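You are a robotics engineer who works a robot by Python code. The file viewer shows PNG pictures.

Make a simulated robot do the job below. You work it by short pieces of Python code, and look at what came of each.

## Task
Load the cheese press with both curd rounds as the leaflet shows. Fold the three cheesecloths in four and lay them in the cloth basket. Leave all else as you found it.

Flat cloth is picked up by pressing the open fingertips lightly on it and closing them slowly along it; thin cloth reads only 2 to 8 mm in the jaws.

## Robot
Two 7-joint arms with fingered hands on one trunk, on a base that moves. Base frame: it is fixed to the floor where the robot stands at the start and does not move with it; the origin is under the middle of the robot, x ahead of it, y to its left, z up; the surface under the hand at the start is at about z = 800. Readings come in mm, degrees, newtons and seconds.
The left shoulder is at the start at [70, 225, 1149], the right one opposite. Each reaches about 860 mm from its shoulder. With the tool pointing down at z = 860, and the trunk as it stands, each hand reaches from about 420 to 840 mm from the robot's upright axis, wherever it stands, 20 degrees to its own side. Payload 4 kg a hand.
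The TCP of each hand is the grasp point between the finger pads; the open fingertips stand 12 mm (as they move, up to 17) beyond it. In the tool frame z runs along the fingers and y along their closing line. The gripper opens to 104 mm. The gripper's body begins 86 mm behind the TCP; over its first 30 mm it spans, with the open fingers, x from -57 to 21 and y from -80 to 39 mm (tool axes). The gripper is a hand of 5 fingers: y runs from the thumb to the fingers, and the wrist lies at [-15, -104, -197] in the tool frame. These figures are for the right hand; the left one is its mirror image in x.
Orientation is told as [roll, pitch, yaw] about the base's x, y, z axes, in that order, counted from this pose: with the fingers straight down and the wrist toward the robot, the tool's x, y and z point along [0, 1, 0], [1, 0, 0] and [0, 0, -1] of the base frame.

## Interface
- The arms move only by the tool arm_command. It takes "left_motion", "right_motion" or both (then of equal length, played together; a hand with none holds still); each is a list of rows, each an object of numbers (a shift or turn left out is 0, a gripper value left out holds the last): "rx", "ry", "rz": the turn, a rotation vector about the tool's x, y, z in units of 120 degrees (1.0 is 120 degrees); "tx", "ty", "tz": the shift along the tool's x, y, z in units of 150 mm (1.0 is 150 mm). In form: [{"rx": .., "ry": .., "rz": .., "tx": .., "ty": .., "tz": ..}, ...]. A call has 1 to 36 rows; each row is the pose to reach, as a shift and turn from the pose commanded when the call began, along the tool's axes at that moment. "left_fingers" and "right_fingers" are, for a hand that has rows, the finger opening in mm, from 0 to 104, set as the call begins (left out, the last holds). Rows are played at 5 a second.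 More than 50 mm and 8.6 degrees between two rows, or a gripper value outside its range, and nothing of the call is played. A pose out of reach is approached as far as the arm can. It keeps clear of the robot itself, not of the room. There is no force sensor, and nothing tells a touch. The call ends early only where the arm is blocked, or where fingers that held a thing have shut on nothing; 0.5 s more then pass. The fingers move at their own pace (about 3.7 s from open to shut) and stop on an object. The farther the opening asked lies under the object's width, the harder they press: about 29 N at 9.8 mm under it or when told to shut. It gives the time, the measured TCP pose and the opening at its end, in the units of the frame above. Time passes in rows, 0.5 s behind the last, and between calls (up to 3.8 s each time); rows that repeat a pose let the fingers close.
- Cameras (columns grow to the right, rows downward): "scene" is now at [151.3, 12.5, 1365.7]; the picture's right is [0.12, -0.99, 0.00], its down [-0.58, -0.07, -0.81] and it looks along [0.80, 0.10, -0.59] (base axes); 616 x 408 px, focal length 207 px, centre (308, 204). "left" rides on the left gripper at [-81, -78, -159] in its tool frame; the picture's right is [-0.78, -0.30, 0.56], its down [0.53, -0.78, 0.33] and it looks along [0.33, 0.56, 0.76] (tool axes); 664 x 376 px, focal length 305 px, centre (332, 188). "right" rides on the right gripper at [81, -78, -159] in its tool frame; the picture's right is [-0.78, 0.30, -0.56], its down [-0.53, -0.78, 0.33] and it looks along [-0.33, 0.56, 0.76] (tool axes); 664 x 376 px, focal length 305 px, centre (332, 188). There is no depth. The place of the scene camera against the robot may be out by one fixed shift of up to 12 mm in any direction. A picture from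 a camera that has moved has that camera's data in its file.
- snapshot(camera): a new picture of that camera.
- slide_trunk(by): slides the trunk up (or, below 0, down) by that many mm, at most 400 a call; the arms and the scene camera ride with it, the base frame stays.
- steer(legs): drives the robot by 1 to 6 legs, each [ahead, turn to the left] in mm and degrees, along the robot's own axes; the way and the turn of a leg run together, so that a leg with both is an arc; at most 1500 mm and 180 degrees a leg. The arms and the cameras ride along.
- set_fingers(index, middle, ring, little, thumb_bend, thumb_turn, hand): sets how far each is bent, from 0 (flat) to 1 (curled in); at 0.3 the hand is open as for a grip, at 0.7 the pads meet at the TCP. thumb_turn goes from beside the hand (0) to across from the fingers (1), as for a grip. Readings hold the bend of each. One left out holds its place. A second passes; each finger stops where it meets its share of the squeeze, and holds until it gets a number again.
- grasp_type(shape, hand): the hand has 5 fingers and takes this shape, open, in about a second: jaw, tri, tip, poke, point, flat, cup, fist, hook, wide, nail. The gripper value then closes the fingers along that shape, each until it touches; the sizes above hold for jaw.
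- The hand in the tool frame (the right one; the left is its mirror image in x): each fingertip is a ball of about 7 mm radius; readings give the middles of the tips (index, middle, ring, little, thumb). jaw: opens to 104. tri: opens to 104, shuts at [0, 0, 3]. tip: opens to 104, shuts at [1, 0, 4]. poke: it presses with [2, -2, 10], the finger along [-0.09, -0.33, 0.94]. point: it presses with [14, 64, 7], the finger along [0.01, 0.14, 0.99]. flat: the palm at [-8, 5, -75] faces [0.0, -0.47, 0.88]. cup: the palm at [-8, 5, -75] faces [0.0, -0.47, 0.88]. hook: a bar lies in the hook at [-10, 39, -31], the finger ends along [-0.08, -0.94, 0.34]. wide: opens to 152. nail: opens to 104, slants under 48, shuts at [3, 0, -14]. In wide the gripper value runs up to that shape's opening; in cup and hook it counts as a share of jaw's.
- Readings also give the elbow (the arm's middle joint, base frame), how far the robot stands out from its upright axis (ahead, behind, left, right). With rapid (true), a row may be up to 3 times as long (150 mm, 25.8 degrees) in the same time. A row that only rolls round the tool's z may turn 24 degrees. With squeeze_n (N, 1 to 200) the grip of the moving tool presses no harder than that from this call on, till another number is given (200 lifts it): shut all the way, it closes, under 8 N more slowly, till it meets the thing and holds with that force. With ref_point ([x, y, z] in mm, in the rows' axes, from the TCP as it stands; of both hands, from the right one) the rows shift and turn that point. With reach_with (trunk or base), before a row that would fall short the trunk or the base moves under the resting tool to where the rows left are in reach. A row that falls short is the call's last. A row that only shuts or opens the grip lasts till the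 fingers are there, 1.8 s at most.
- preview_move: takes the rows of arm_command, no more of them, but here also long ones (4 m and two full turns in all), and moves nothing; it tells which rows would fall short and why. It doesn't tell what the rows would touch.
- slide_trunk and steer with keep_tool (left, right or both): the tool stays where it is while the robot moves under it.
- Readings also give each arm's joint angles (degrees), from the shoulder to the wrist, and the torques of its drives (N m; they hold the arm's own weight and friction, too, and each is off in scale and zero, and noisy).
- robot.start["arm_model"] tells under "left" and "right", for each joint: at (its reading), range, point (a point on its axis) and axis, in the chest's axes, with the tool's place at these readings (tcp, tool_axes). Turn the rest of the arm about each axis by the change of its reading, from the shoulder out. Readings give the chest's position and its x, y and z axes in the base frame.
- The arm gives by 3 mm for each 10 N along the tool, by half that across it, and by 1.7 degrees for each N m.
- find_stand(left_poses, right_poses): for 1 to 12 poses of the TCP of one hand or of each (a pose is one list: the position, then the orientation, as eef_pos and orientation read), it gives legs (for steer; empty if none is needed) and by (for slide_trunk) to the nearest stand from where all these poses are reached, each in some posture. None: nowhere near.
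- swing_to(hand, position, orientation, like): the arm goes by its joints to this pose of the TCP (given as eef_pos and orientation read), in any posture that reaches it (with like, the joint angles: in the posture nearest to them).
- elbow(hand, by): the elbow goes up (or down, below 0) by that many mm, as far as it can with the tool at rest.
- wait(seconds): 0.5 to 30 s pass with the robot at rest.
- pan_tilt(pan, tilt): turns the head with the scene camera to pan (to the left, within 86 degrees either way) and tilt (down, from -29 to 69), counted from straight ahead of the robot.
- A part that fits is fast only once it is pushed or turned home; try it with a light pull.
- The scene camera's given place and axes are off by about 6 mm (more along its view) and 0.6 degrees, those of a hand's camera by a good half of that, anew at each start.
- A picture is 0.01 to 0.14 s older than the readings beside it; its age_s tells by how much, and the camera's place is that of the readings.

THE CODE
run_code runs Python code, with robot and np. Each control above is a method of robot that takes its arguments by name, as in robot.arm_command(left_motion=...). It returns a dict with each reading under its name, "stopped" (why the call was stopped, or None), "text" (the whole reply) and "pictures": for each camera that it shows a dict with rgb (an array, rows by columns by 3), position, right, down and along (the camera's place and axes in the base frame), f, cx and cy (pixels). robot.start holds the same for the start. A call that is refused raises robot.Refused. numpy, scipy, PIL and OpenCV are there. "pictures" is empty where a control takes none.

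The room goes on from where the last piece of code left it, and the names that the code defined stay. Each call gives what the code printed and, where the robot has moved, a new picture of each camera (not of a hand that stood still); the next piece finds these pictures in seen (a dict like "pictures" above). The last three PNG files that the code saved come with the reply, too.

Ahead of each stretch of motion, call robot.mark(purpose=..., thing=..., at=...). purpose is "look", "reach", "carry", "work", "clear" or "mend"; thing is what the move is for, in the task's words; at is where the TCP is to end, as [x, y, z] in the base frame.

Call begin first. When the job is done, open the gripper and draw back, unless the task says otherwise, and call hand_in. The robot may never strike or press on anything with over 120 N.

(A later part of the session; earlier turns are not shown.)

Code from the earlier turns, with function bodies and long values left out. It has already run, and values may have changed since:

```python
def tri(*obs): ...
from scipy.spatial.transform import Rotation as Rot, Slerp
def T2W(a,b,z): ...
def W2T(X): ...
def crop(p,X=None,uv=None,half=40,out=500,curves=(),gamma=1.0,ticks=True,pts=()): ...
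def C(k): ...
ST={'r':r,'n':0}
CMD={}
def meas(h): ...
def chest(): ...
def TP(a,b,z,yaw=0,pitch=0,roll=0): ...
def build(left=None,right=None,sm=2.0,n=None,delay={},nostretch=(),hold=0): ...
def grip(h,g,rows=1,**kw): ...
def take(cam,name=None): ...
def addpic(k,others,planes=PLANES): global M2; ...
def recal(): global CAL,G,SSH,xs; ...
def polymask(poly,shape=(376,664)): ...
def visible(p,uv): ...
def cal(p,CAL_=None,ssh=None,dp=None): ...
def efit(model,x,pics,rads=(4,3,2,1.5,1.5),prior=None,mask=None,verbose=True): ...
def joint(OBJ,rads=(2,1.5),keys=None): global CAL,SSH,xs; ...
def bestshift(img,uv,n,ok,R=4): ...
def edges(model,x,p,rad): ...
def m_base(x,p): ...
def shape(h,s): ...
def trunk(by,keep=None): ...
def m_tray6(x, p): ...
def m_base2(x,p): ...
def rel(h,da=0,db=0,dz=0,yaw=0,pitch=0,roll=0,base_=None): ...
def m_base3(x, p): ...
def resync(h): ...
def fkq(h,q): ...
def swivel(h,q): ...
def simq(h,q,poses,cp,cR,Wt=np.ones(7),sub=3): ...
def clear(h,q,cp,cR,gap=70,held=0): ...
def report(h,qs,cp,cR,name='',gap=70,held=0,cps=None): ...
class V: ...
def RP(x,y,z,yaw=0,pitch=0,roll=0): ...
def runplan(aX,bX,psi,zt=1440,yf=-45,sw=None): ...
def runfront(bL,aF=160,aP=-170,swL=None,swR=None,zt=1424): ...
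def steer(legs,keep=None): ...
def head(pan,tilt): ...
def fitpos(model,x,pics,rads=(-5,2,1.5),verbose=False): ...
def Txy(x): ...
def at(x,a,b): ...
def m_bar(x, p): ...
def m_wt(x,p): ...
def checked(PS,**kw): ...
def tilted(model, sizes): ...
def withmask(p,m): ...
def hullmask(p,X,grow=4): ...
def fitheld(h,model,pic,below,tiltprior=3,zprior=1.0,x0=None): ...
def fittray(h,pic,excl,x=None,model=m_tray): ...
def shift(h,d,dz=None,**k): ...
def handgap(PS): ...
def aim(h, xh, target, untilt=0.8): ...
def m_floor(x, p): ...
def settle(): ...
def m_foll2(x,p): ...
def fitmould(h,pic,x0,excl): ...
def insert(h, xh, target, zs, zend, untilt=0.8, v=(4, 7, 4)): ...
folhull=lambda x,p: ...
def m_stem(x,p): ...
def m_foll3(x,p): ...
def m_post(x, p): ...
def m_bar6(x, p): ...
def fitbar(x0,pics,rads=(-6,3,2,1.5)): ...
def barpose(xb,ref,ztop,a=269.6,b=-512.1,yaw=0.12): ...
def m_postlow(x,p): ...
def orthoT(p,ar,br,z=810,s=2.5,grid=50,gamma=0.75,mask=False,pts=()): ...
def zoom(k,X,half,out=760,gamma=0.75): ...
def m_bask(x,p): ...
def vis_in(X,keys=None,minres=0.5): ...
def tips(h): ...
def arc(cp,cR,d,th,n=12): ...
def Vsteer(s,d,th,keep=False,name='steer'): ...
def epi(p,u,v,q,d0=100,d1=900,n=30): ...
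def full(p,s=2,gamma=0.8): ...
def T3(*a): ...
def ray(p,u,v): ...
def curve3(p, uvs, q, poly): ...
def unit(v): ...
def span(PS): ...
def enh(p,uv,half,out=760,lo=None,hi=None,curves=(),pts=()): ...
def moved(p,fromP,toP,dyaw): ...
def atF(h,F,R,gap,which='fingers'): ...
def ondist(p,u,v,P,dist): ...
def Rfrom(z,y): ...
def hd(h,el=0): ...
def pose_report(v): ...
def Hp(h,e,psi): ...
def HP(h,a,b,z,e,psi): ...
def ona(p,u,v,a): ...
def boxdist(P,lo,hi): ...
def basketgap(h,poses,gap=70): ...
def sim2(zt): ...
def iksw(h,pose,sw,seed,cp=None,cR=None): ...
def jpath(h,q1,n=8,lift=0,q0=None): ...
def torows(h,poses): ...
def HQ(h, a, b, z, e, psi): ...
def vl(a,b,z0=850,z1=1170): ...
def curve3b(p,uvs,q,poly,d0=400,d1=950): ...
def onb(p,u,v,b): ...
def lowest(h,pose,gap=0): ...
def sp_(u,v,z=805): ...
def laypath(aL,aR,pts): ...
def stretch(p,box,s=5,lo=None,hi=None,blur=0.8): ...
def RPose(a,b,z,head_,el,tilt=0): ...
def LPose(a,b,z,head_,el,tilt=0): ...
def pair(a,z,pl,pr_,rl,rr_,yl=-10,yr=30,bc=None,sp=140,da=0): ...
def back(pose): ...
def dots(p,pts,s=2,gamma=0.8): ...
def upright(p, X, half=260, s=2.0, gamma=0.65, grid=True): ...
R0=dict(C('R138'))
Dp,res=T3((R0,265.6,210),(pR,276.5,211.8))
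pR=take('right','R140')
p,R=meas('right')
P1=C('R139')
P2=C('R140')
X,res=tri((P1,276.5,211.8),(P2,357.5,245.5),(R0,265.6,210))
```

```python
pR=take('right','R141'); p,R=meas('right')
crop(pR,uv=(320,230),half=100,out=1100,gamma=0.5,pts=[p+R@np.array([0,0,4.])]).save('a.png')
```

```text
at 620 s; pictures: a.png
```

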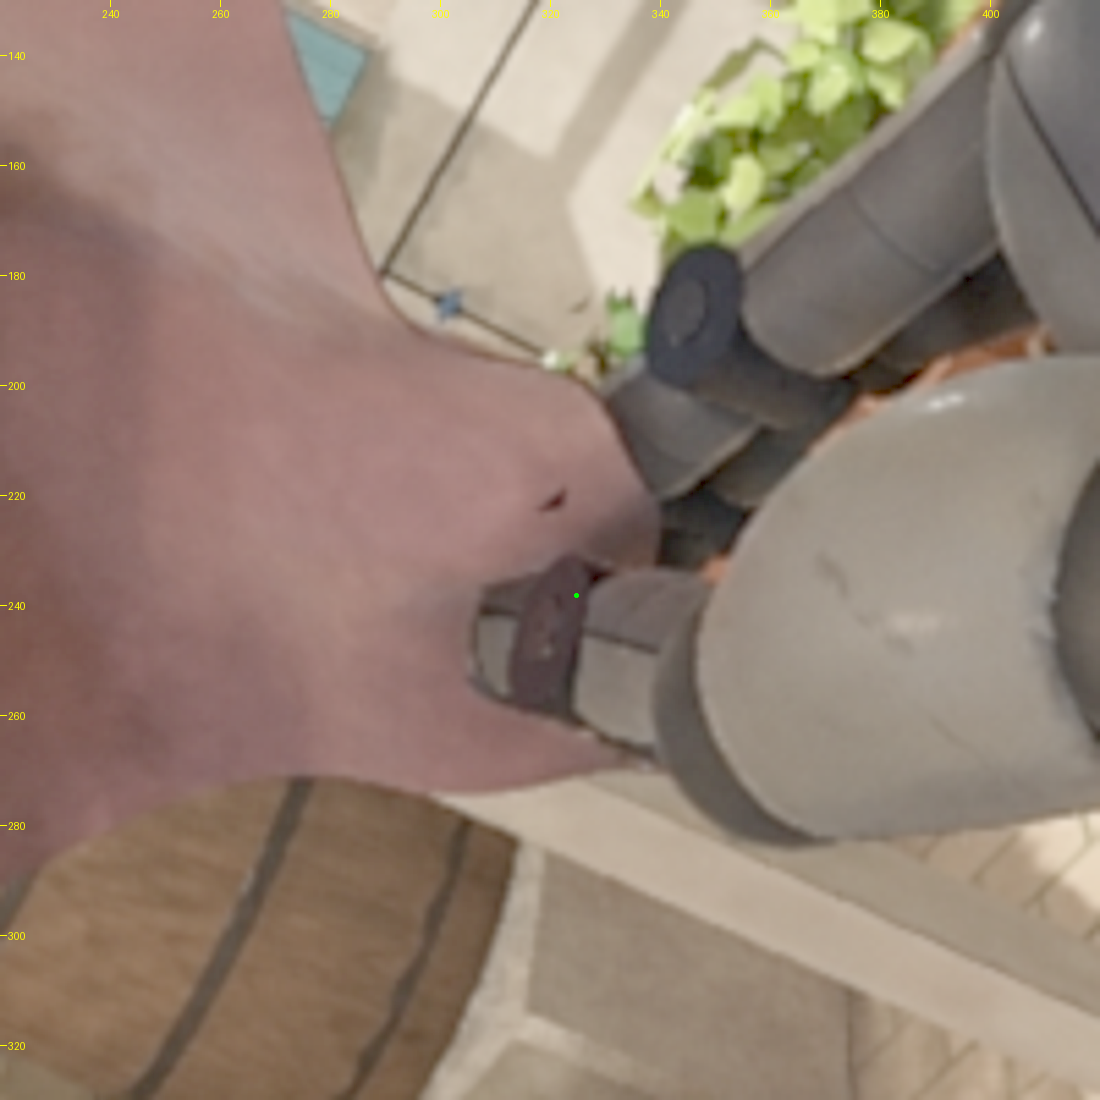

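```python
for yaw,pit,rol in [(20,-22,-20),(20,-22,-35),(35,-22,-30),(10,-25,-30),(45,-30,-25)]:
    v=V('right').go([RPose(340,40,1120,125,-15),TP(400,-20,1220,25,-10,35),TP(400,20,1350,yaw,pit,rol)],'y%d p%d r%d'%(yaw,pit,rol)); pose_report(v)
    v.go([TP(390,-65,1200,15,-20,-20)],'   spread'); v.go([TP(185,-65,972,15,-10,-15)],'   lay'); v.go([TP(500,-65,822,15,-10,-15)],'   fold')
```

```text
y20 p-22 r-20 (20) arm leaf 104 post 150 | hand leaf 104 post 209 wall 481 | marg 18 J6 | L 333-593 | sw 53..81 end 81 [ 94  36 -71 124  43 -96  55]
      elbow [ 208. -285. 1400.] wrist [ 224.   13. 1488.]
   spread (6) arm leaf 397 post 293 | hand leaf 203 post 328 wall 507 | marg 10 J4 | L 291-328 | sw 81..84 end 84 [ 77  53 -82 133  23 -86  62]
   lay (9)   arm leaf 398 post 241 | hand leaf 198 post 253 wall 525 | marg 0 J4 | L 237-285 | sw 82..85 end 82 [  43   55 -108  140  -21  -88   83]
   fold (10) arm leaf 111 post 164 | hand leaf 52 post 234 wall 402 | marg 5 J4 | L 266-570 | sw 84..95 end 95 [  53   25 -100   61    0  -36   80]
y20 p-22 r-35 (22) arm leaf 104 post 150 | hand leaf 104 post 209 wall 481 | marg 7 J6 | L 332-593 | sw 53..88 end 88 [  98   29  -79  123   35 -108   53]
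      elbow [ 228. -246. 1418.] wrist [ 215.   60. 1469.]
   spread (6) arm leaf 397 post 299 | hand leaf 203 post 328 wall 510 | marg 8 J6 | L 291-334 | sw 84..87 end 85 [ 79  53 -84 133  23 -85  63]
   lay (9)   arm leaf 398 post 240 | hand leaf 198 post 253 wall 525 | marg 0 J4 | L 237-285 | sw 84..86 end 84 [  45   55 -110  140  -21  -89   84]
   fold (10) arm leaf 111 post 165 | hand leaf 52 post 234 wall 402 | marg 5 J4 | L 266-570 | sw 85..97 end 97 [  54   25 -102   61    0  -36   81]
y35 p-22 r-30 (21) arm leaf 104 post 150 | hand leaf 103 post 209 wall 481 | marg 16 J4 | L 319-593 | sw 53..80 end 80 [ 92  40 -70 128  40 -89  42]
      elbow [ 198. -301. 1389.] wrist [ 217.   -4. 1476.]
   spread (6) arm leaf 396 post 283 | hand leaf 203 post 328 wall 508 | marg 10 J4 | L 291-314 | sw 80..81 end 81 [ 73  53 -78 133  22 -86  60]
   lay (9)   arm leaf 397 post 245 | hand leaf 198 post 253 wall 525 | marg 0 J4 | L 237-285 | sw 80..83 end 80 [  39   56 -104  140  -21  -87   81]
   fold (10) arm leaf 111 post 161 | hand leaf 52 post 234 wall 402 | marg 5 J4 | L 266-570 | sw 81..92 end 92 [ 52  26 -97  61   0 -36  77]
y10 p-25 r-30 (22) arm leaf 104 post 150 | hand leaf 104 post 209 wall 482 | marg 1 J6 | L 332-593 | sw 53..88 end 88 [  98   26  -80  121   34 -113   62]
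      elbow [ 234. -232. 1421.] wrist [ 218.   75. 1468.]
   spread (6) arm leaf 397 post 304 | hand leaf 203 post 328 wall 510 | marg 2 J6 | L 291-343 | sw 85..88 end 86 [ 81  53 -86 133  24 -85  64]
   lay (9)   arm leaf 398 post 239 | hand leaf 198 post 253 wall 525 | marg 0 J4 | L 237-285 | sw 85..87 end 85 [  46   55 -112  140  -20  -89   85]
   fold (10) arm leaf 111 post 166 | hand leaf 52 post 234 wall 402 | marg 5 J4 | L 266-570 | sw 86..98 end 98 [  55   25 -104   61    1  -36   83]
y45 p-30 r-25 (20) arm leaf 104 post 151 | hand leaf 104 post 209 wall 481 | marg 13 J4 | L 304-593 | sw 53..74 end 74 [ 82  50 -62 131  41 -68  36]
      elbow [ 159. -345. 1350.] wrist [ 221.  -60. 1458.]
   spread (6) arm leaf 395 post 266 | hand leaf 203 post 328 wall 509 | marg 9 J4 | L 286-300 | sw 74..77 end 77 [ 68  52 -72 133  21 -88  56]
   lay (9)   arm leaf 396 post 248 | hand leaf 198 post 253 wall 525 | marg 0 J4 | L 237-285 | sw 76..79 end 76 [ 33  57 -98 140 -22 -86  77]
   fold (10) arm leaf 111 post 158 | hand leaf 52 post 234 wall 402 | marg 5 J4 | L 266-570 | sw 78..86 end 86 [ 49  26 -90  61  -1 -36  72]
at 620 s; pictures: none, as the robot has not moved
```

```python
def timed(h,wps,rows):
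    out=[]; prev=CMD[h]
    for w,n in zip(wps,rows):
        d=np.linalg.norm(w[0]-prev[0]); a=np.degrees(Rot.from_matrix(prev[1].T@w[1]).magnitude())
        out.append((w[0],w[1],max(d,1e-3)/n,max(a,1e-3)/n)); prev=w
    return out
rows=[7,7,7]
wr=[TP(330,40,1130,45,-5,60),TP(380,-10,1250,35,-15,15),TP(400,30,1350,30,-22,-28)]
wl=[TP(345,260,1435,-45,-25,-15),TP(390,335,1270,-30,-15,-45),LPose(420,305,1090,-105,-15)]
PS=build(left=timed('left',wl,rows),right=timed('right',wr,rows))
print(len(PS['left']),handgap(PS),np.round([np.linalg.norm(a[0]-b[0]) for a,b in zip(PS['left'],PS['right'])]))
cp,cR=chest()
for h,v in PS.items():
    qs=simq(h,ST['r'][h+'_joint angles'],v,cp,cR,sub=2); report(h,qs,cp,cR,h); print(np.round(np.array(qs)[::4]).astype(int))
print(robot.preview_move(**{h+'_motion':torows(h,v) for h,v in PS.items()})['text'])
```

```text
23 252.52817795792362 [421. 408. 394. 382. 375. 371. 372. 368. 356. 340. 329. 324. 326. 333.
 338. 336. 331. 331. 336. 346. 361. 373. 379.]
left         arm leaf 655 post 799 | hand leaf 448 post 659 wall 466 | marg 5 J5 | L 370-532 | sw 71..85 end 84 [ 45  53 -65  75 159 -46 -23]
[[113  46 -66 117  90 -59  35]
 [104  56 -64 115 102 -56  22]
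 [ 93  65 -63 111 115 -54   8]
 [ 77  69 -65 103 129 -50  -5]
 [ 62  66 -66  93 143 -47 -15]
 [ 48  56 -65  80 156 -45 -22]]
right        arm leaf 108 post 166 | hand leaf 107 post 246 wall 493 | marg 17 J4 | L 324-596 | sw 52..79 end 79 [ 91  35 -69 126  39 -95  45]
[[ 42  13 -58  50 143 -85 -12]
 [ 43  32 -55  76 134 -70 -10]
 [ 47  49 -53  96 121 -57  -6]
 [ 61  58 -56 112  96 -51  14]
 [ 74  54 -58 123  65 -64  36]
 [ 88  39 -66 126  43 -89  45]]
every row is in reach
left fingertips at the last pose, as now bent (base frame): [[344.0, 384.0, 1097.0], [343.0, 388.0, 1080.0], [341.0, 459.0, 1083.0], [340.0, 467.0, 1072.0], [337.0, 386.0, 1090.0]]
right fingertips at the last pose, as now bent (base frame): [[383.0, 126.0, 1343.0], [390.0, 112.0, 1350.0], [356.0, 103.0, 1412.0], [357.0, 94.0, 1422.0], [380.0, 114.0, 1343.0]]
at 620 s; pictures: scene
```

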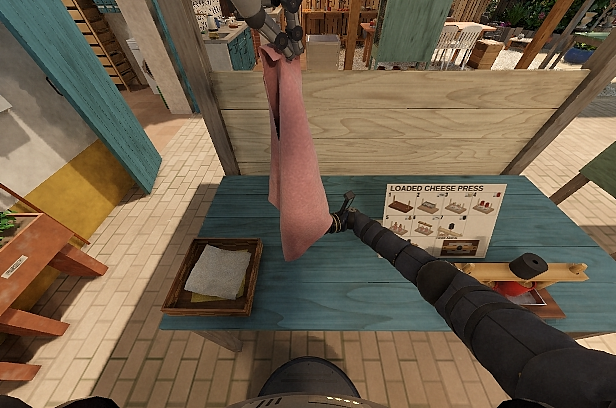

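```python
wl[2]=LPose(420,305,1090,-105,-18,10)
PS=build(left=timed('left',wl,rows),right=timed('right',wr,rows))
robot.mark(purpose='carry',thing='pink cheesecloth',at=list(map(float,T2W(400,30,1350))))
checked(PS); print(ST['r']['left_fingertips'],ST['r']['right_fingertips'])
```

```text
left(23)     arm leaf 653 post 799 | hand leaf 449 post 660 wall 470 | marg 13 J5 | L 370-515 | sw 71..88 end 88 [ 51  56 -71  80 151 -41  -7]
right(23)    arm leaf 108 post 166 | hand leaf 107 post 246 wall 493 | marg 17 J4 | L 324-596 | sw 52..79 end 79 [ 91  35 -69 126  39 -95  45]
t 625.4 chest [-161.1, 86.3, 1372.6] hd 12.91
left T [ 420.3  304.  1089.6] oriT [-71.8   9.5 -12.1] err [ 0.3 -1.  -0.4] gap 0.0 q [ 46  55 -63  80 144 -42  -2] elbT [  83  606 1237]
right T [ 400.6   30.2 1350.2] oriT [-28.1 -21.8  30. ] err [0.6 0.2 0.2] gap 0.0 q [ 91  35 -69 126  39 -95  44] elbT [ 213 -279 1384]
[[-6.6, 2.0, 3.6], [9.0, 0.7, 5.9], [25.0, -4.2, -64.9], [36.2, -5.7, -70.0], [-1.0, -5.2, 2.3]] [[9.5, 2.6, 3.4], [-7.7, -1.5, 3.2], [-25.2, -4.9, -65.1], [-36.6, -5.7, -70.9], [3.5, -6.4, 3.5]]
at 625 s; pictures: scene, right, left
```

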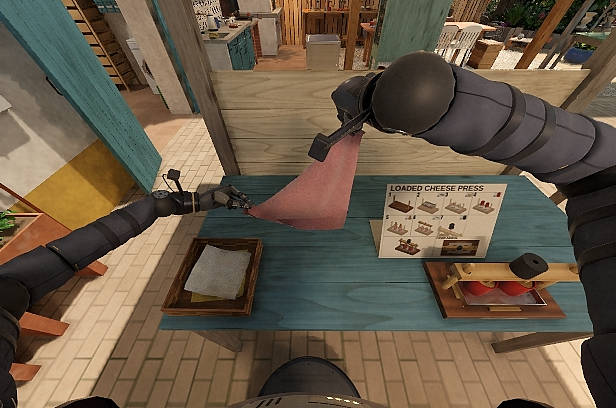

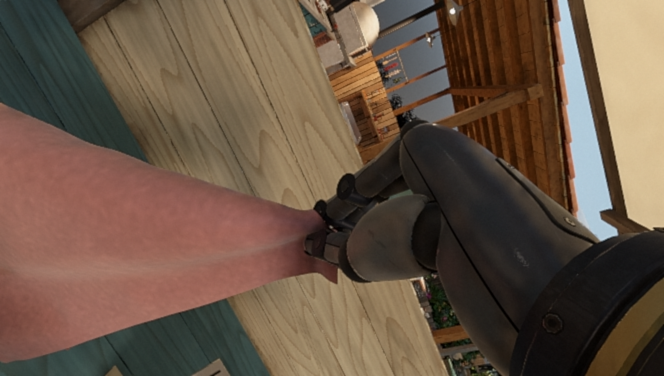

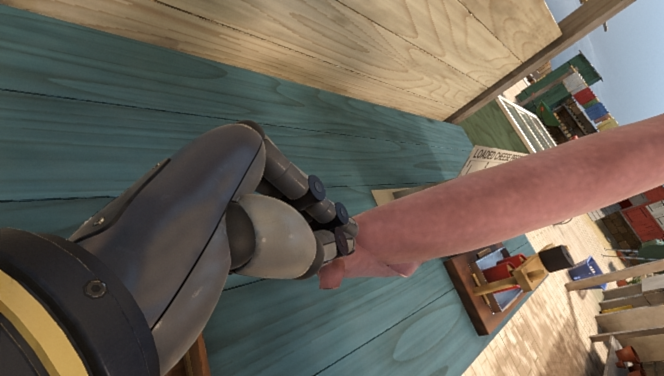

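```python
pS=take('scene','S142'); pR=take('right','R142'); pL=take('left','L142')
crop(pS,uv=(305,180),half=75,out=1100,gamma=0.7).save('a.png'); crop(pL,uv=(400,240),half=110,out=1000,gamma=0.6).save('b.png'); crop(pR,uv=(290,245),half=70,out=900,gamma=0.5).save('c.png')
```

```text
at 627 s; pictures: a.png, b.png, c.png
```

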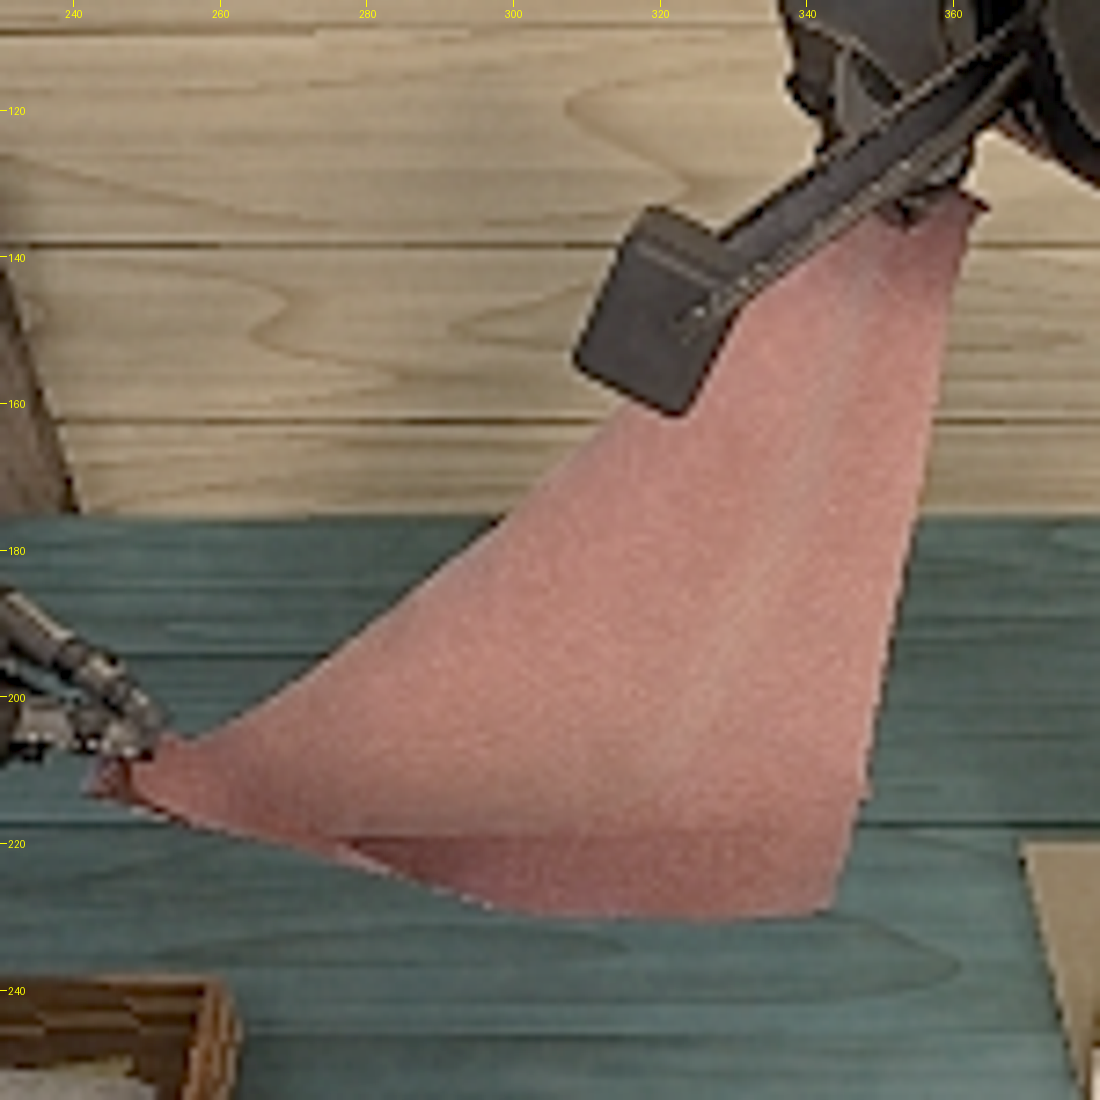

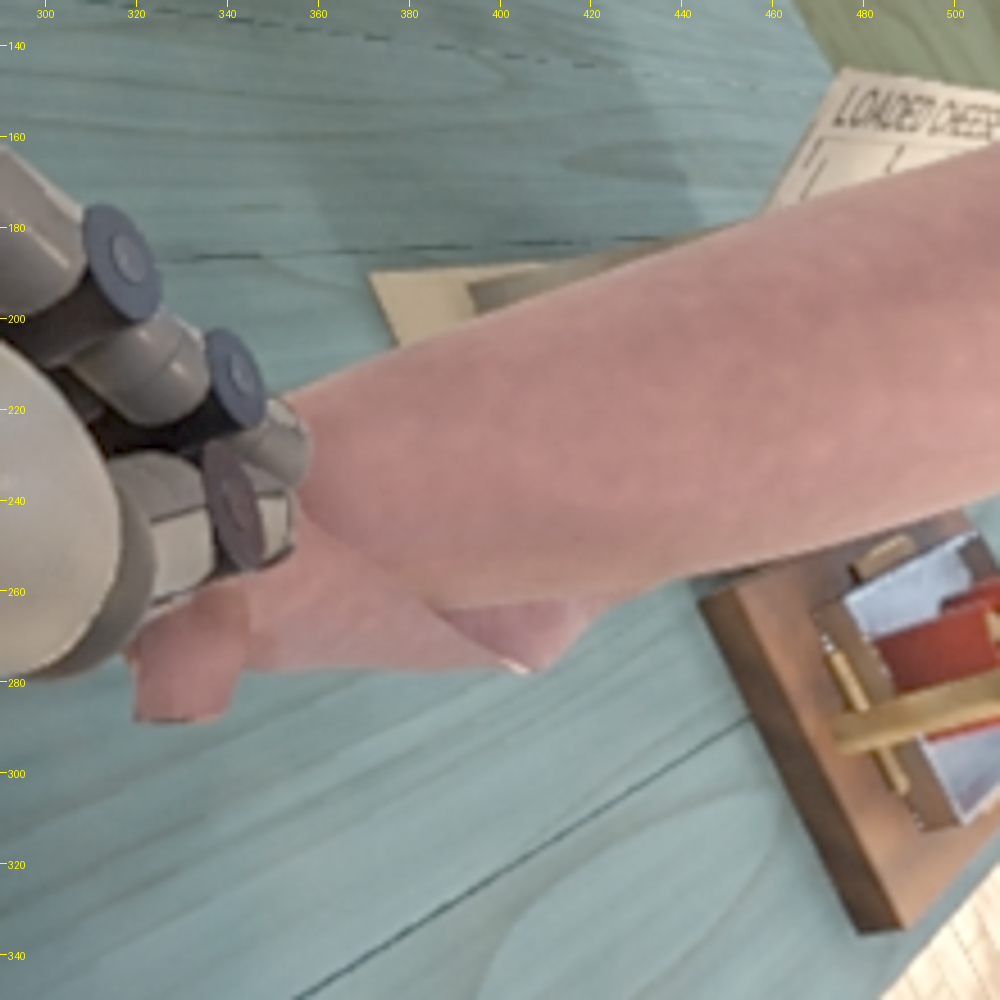

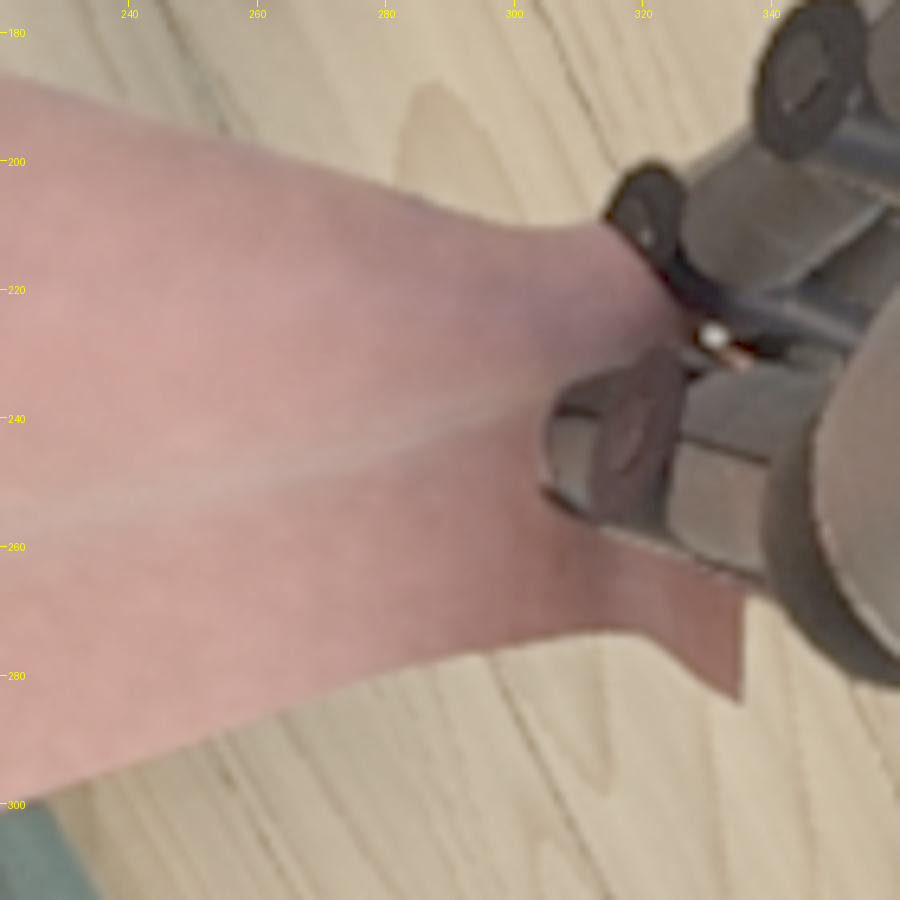

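```python
rows=[6,6,5]
wr=[TP(440,85,1352,62,-22,-28),TP(430,135,1356,95,-22,-25),TP(400,165,1360,122,-20,-22)]
wl=[LPose(300,270,1080,-95,-22,10),LPose(215,180,1065,-82,-26,10),LPose(205,80,1055,-72,-28,10)]
PS=build(left=timed('left',wl,rows),right=timed('right',wr,rows))
print(len(PS['left']),handgap(PS),np.round([np.linalg.norm(a[0]-b[0]) for a,b in zip(PS['left'],PS['right'])]))
cp,cR=chest()
Q={}
for h,v in PS.items():
    qs=simq(h,ST['r'][h+'_joint angles'],v,cp,cR,sub=2); report(h,qs,cp,cR,h); print(np.round(np.array(qs)[::4]).astype(int)); Q[h]=qs[-1]
    _,_,S1,E1,W1,_,_=fkq(h,qs[-1]); print('elbow',np.round(W2T(cp+cR@E1)),'wrist',np.round(W2T(cp+cR@W1)))
print(robot.preview_move(**{h+'_motion':torows(h,v) for h,v in PS.items()})['text'])
v=V('right'); v.q=Q['right']; v.go([TP(330,90,1380,150,-15,-15)],'then'); print([k for k in ST['r'] if 'stand' in k or 'out' in k], [ST['r'][k] for k in ST['r'] if 'stands' in k])
```

```text
19 265.6651416823069 [376. 369. 362. 357. 354. 355. 355. 354. 352. 352. 354. 359. 362. 362.
 362. 363. 367. 370. 372.]
left         arm leaf 552 post 571 | hand leaf 346 post 415 wall 476 | marg 5 J4 | L 265-508 | sw 63..104 end 63 [  44   34 -105  134  153   78  -18]
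[[  45   56  -63   82  143  -41   -2]
 [  37   68  -66  106  141  -19    2]
 [  54   73  -97  125  139   11    3]
 [  53   62 -108  138  148   44  -11]
 [  46   40 -106  136  152   72  -17]]
elbow [ 125.  513. 1164.] wrist [  51.  212. 1151.]
right        arm leaf 359 post 304 | hand leaf 353 post 490 wall 473 | marg 18 J4 | L 328-528 | sw 59..78 end 59 [ 84  20 -55  76 119 -77 -68]
[[ 91  36 -69 126  39 -93  44]
 [ 87  39 -66 119  48 -71  26]
 [ 86  39 -65 109  70 -53  -3]
 [ 83  33 -60  95 100 -55 -40]
 [ 83  23 -56  80 117 -72 -63]]
elbow [ 248. -202. 1351.] wrist [ 435.   -5. 1501.]
every row is in reach
left fingertips at the last pose, as now bent (base frame): [[189.0, 119.0, 1059.0], [182.0, 123.0, 1045.0], [140.0, 178.0, 1064.0], [132.0, 184.0, 1056.0], [180.0, 118.0, 1055.0]]
right fingertips at the last pose, as now bent (base frame): [[345.0, 247.0, 1354.0], [361.0, 254.0, 1360.0], [373.0, 228.0, 1424.0], [383.0, 231.0, 1433.0], [356.0, 245.0, 1353.0]]
then (7)     arm leaf 360 post 325 | hand leaf 410 post 531 wall 466 | marg 7 J6 | L 529-544 | sw 58..59 end 58 [  88   19  -54   71  133 -107  -79]
["left joints allow a turn about the tool's z of", "right joints allow a turn about the tool's z of", 'stands out'] [[620.0, 270.0, 560.0, 470.0]]
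at 627 s; pictures: scene
```

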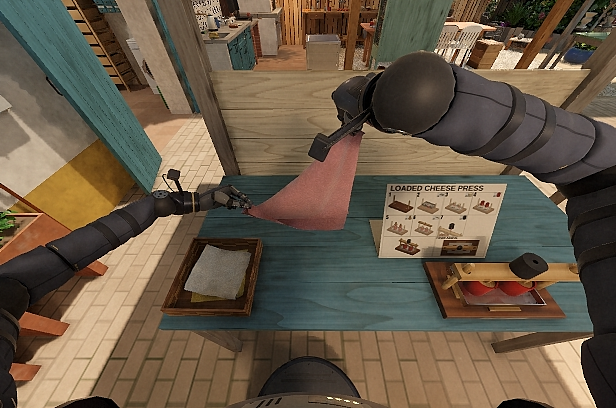

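```python
wr=[TP(445,85,1352,62,-22,-28),TP(445,135,1356,95,-22,-25),TP(420,165,1360,122,-20,-22)]
wl=[LPose(305,270,1080,-102,-22,10),LPose(230,180,1065,-97,-26,10),LPose(225,82,1055,-92,-28,10)]
PS=build(left=timed('left',wl,rows),right=timed('right',wr,rows))
robot.mark(purpose='work',thing='pink cheesecloth',at=list(map(float,T2W(225,82,1055))))
checked(PS); print(ST['r']['left_fingertips'],ST['r']['right_fingertips'])
```

```text
left(19)     arm leaf 535 post 592 | hand leaf 324 post 418 wall 475 | marg 7 J5 | L 302-509 | sw 83..109 end 99 [  72   38 -124  130  156   50   -4]
right(19)    arm leaf 360 post 306 | hand leaf 352 post 490 wall 454 | marg 18 J4 | L 329-547 | sw 58..78 end 58 [ 85  18 -55  70 119 -79 -71]
t 630.8 chest [-161.3, 86.1, 1372.8] hd 12.91
left T [ 225.7   81.8 1054.6] oriT [-61.7   9.    2.8] err [ 0.7 -0.2 -0.4] gap 0.0 q [  71   38 -123  130  156   49   -5] elbT [ 182  537 1276]
right T [ 420.8  164.5 1359.5] oriT [-22.1 -20.2 121.8] err [ 0.8 -0.5 -0.5] gap 0.0 q [ 84  18 -54  70 119 -79 -71] elbT [ 252 -188 1354]
[[-6.6, 2.0, 3.6], [9.0, -0.4, 5.0], [25.0, -4.2, -64.9], [36.2, -5.7, -70.0], [-1.0, -5.2, 2.3]] [[9.9, 1.5, 4.1], [-8.2, -1.9, 2.7], [-25.2, -4.9, -65.1], [-36.6, -5.7, -70.9], [3.2, -8.2, 3.7]]
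at 631 s; pictures: scene, right, left
```

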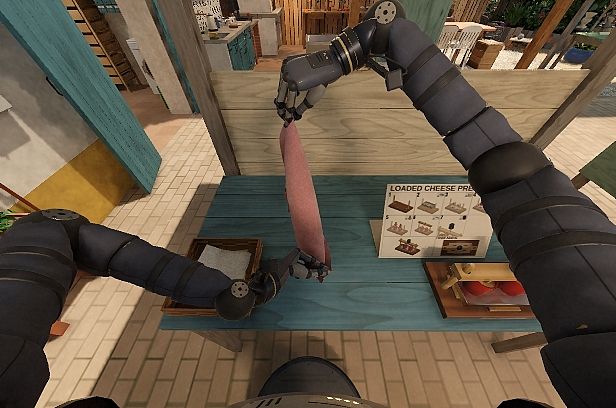

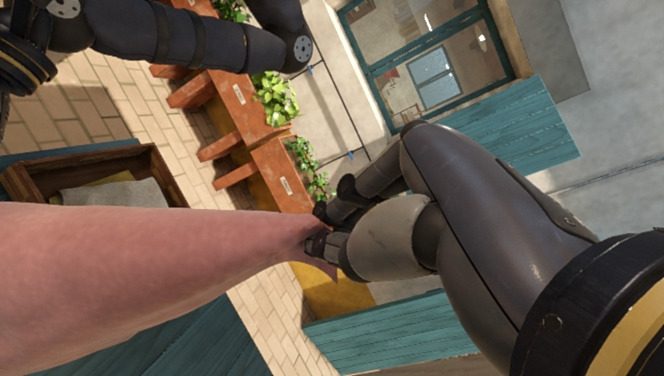

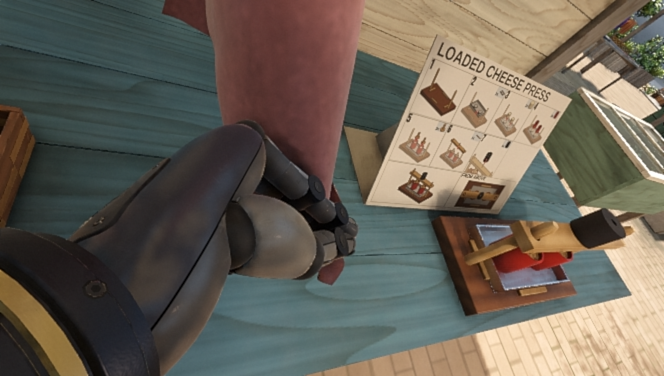

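```python
wl=[LPose(215,170,1070,-92,-26,10)+(30,6),LPose(290,310,1080,-105,-20,10)+(36,6),LPose(410,310,1080,-122,-15,8)+(36,6)]
wr=[TP(345,115,1380,132,-18,-20)+(14,3)]
PS=build(left=wl,right=wr,delay={'left':4,'right':9})
print(len(PS['left']),handgap(PS))
robot.mark(purpose='reach',thing='side corner of the pink cheesecloth',at=list(map(float,T2W(410,310,1080))))
checked(PS,lf=50); print(ST['r']['right_fingertips'])
```

```text
18 237.14226349090688
left(18)     arm leaf 535 post 592 | hand leaf 324 post 418 wall 471 | marg 7 J5 | L 286-576 | sw 56..109 end 56 [ 40  38 -36  59 124 -77  -6]
right(18)    arm leaf 359 post 319 | hand leaf 408 post 524 wall 454 | marg 27 J6 | L 508-547 | sw 57..58 end 57 [ 84  25 -51  82 126 -88 -68]
t 637.0 chest [-161.5, 86.7, 1372.6] hd 12.91
left T [ 409.9  309.9 1080.1] oriT [-75.    7.5 -29.9] err [-0.1 -0.1  0.1] gap 50.2 q [ 43  41 -46  59 132 -74  -9] elbT [ 118  550 1193]
right T [ 345.4  115.3 1379.6] oriT [-19.8 -18.3 131.8] err [ 0.4  0.3 -0.4] gap 0.0 q [ 84  25 -52  82 127 -88 -68] elbT [ 238 -229 1355]
[[9.9, 1.5, 4.1], [-8.2, -1.9, 2.7], [-25.2, -4.9, -65.1], [-36.6, -5.7, -70.9], [3.2, -6.1, 4.5]]
at 637 s; pictures: scene, right, left
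```

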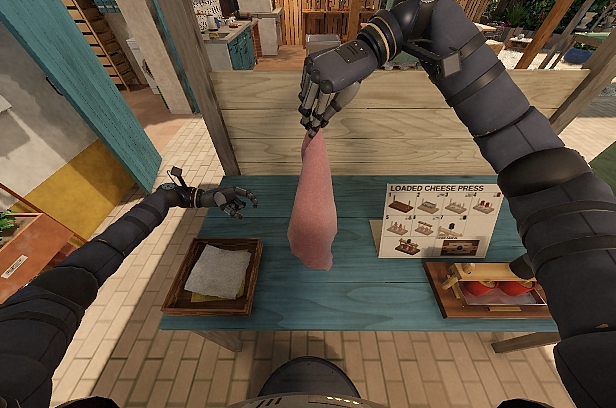

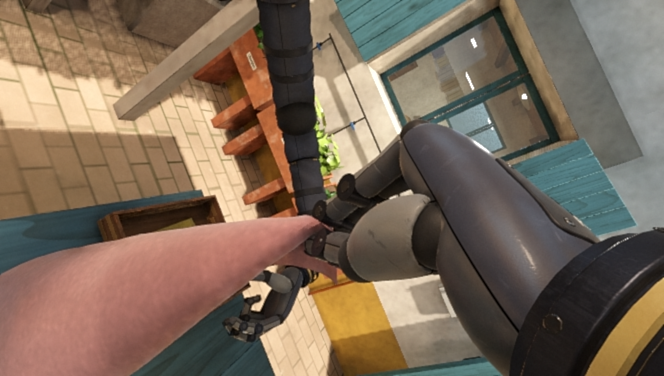

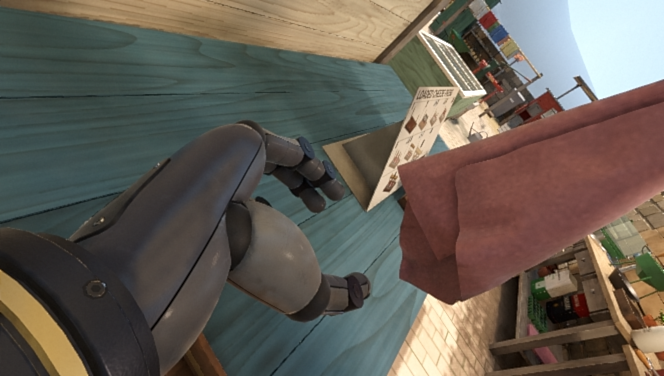

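```python
pS=take('scene','S143'); pR=take('right','R143'); pL=take('left','L143')
crop(pS,uv=(305,185),half=90,out=1100,gamma=0.7).save('a.png'); upright(pL,T2W(345,115,1120),240,2.2).save('b.png'); full(pL,2.2,0.65).save('c.png')
```

```text
at 638 s; pictures: a.png, b.png, c.png
```

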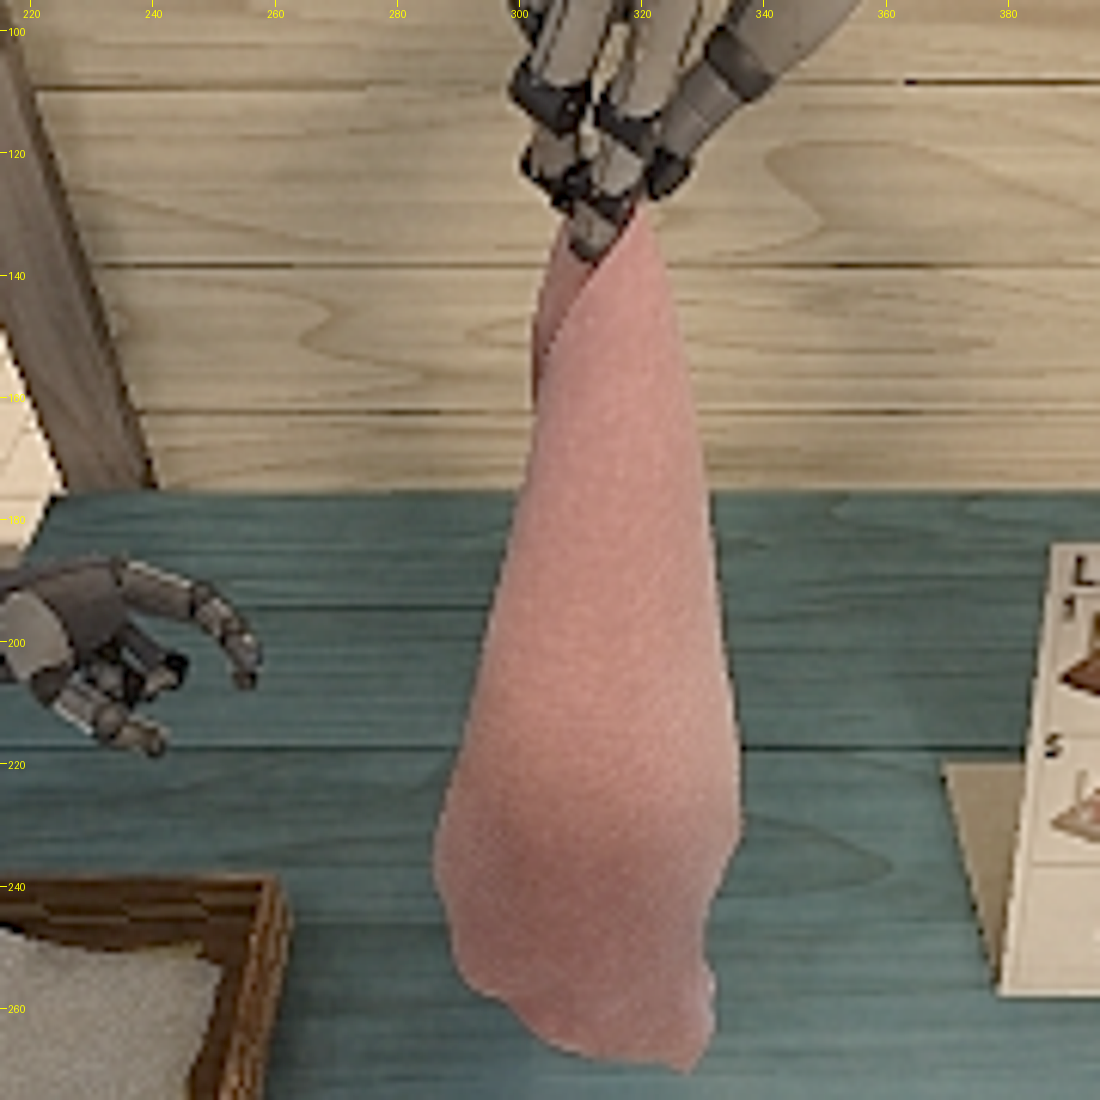

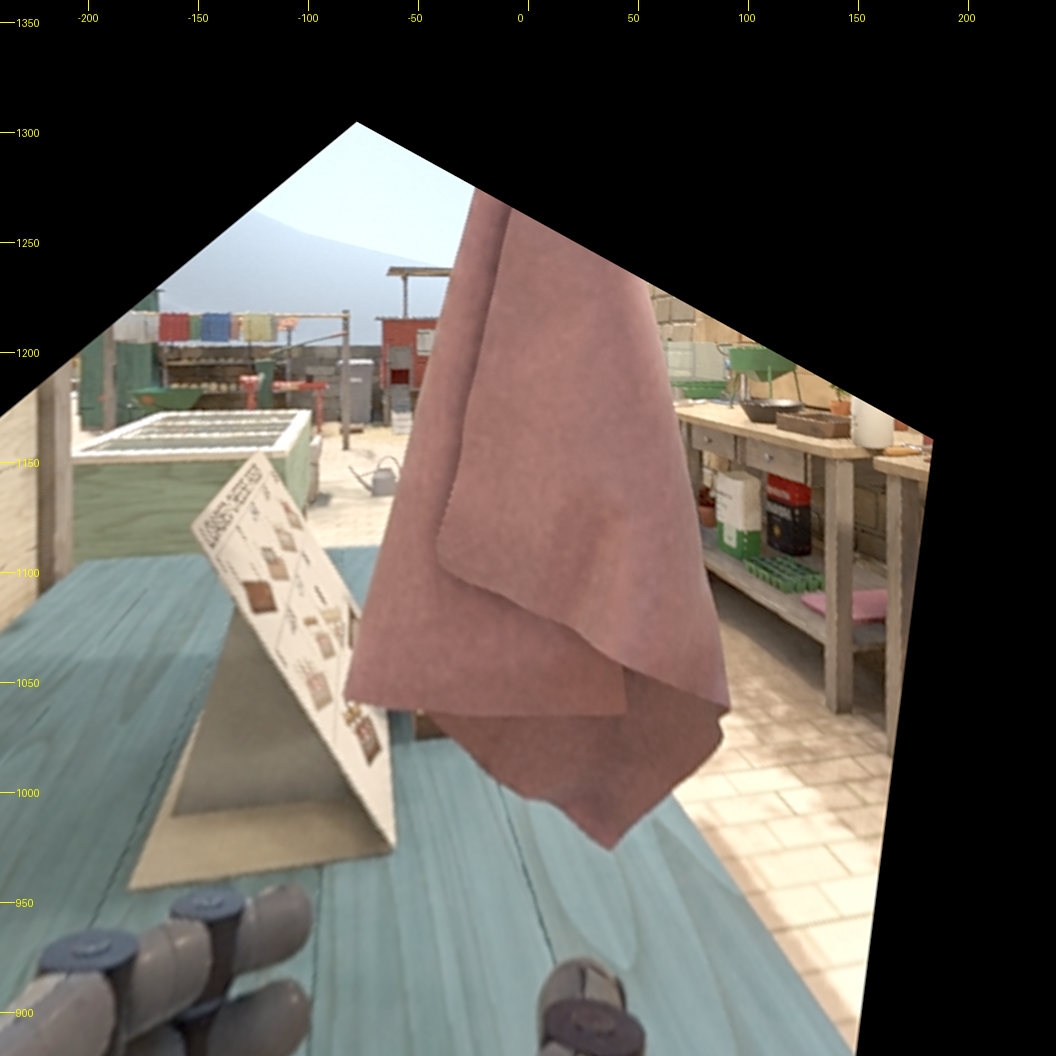

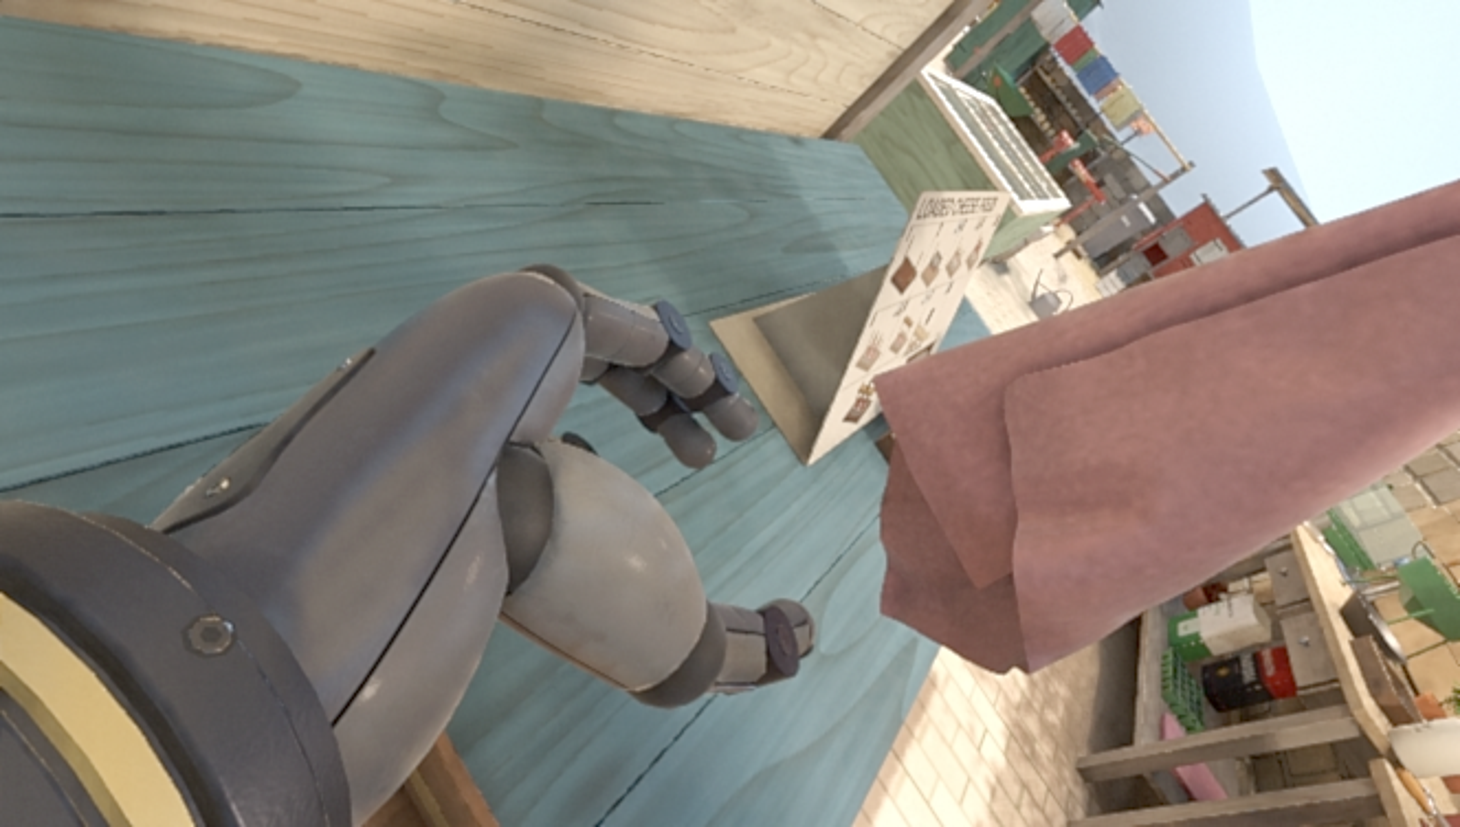

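```python
L_,S_=C('L143'),C('S143'); pin=meas('right')[0]; print(W2T(np.array(L_['position'])))
F=dict(F=(458,174),h1=(459,205),h2=(462,240),h3=(462,275),nearfold=(467,305),K=(401,278),N=(446,268),farfold=(397,171),e1=(510,157),e2=(600,125))
for nm,(u,v) in F.items():
    o,d=ray(L_,u,v); print(nm,[(np.round(W2T(o+k*d)).astype(int).tolist(),int(np.linalg.norm(o+k*d-pin))) for k in (300,340,380,420,460)])
crop(S_,uv=(310,225),half=55,out=1100,gamma=0.7,curves=[[ray(L_,u,v)[0]+d*ray(L_,u,v)[1] for d in np.linspace(280,520,20)] for u,v in F.values()]).save('a.png')
crop(L_,uv=(470,220),half=95,out=1140,gamma=0.7).save('b.png'); full(C('R143'),2,0.65).save('c.png')
```

```text
[ 420.15  459.56 1206.76]
F [([393, 172, 1125], 265), ([389, 134, 1114], 270), ([386, 96, 1103], 280), ([382, 57, 1092], 295), ([378, 19, 1081], 315)]
h1 [([369, 180, 1112], 276), ([362, 142, 1099], 282), ([356, 105, 1086], 293), ([349, 68, 1074], 309), ([342, 30, 1061], 329)]
h2 [([342, 190, 1099], 290), ([332, 155, 1085], 297), ([322, 119, 1071], 309), ([311, 83, 1056], 326), ([301, 47, 1042], 347)]
h3 [([319, 204, 1087], 307), ([305, 170, 1071], 316), ([292, 136, 1055], 330), ([278, 102, 1038], 347), ([264, 68, 1022], 369)]
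nearfold [([298, 216, 1080], 319), ([282, 184, 1064], 329), ([266, 151, 1047], 344), ([249, 119, 1030], 362), ([233, 87, 1013], 384)]
K [([342, 221, 1042], 353), ([331, 189, 1021], 366), ([321, 157, 999], 384), ([310, 126, 977], 404), ([300, 94, 955], 427)]
N [([329, 204, 1078], 315), ([317, 170, 1061], 325), ([305, 136, 1043], 339), ([293, 102, 1026], 357), ([281, 68, 1009], 379)]
farfold [([426, 186, 1084], 314), ([427, 150, 1067], 324), ([428, 113, 1051], 338), ([428, 77, 1034], 357), ([429, 40, 1018], 378)]
e1 [([383, 165, 1166], 222), ([378, 125, 1160], 221), ([373, 86, 1155], 228), ([368, 47, 1149], 241), ([363, 8, 1144], 259)]
e2 [([371, 164, 1225], 163), ([364, 125, 1228], 153), ([358, 85, 1230], 152), ([351, 46, 1233], 162), ([345, 7, 1235], 180)]
at 638 s; pictures: a.png, b.png, c.png
```

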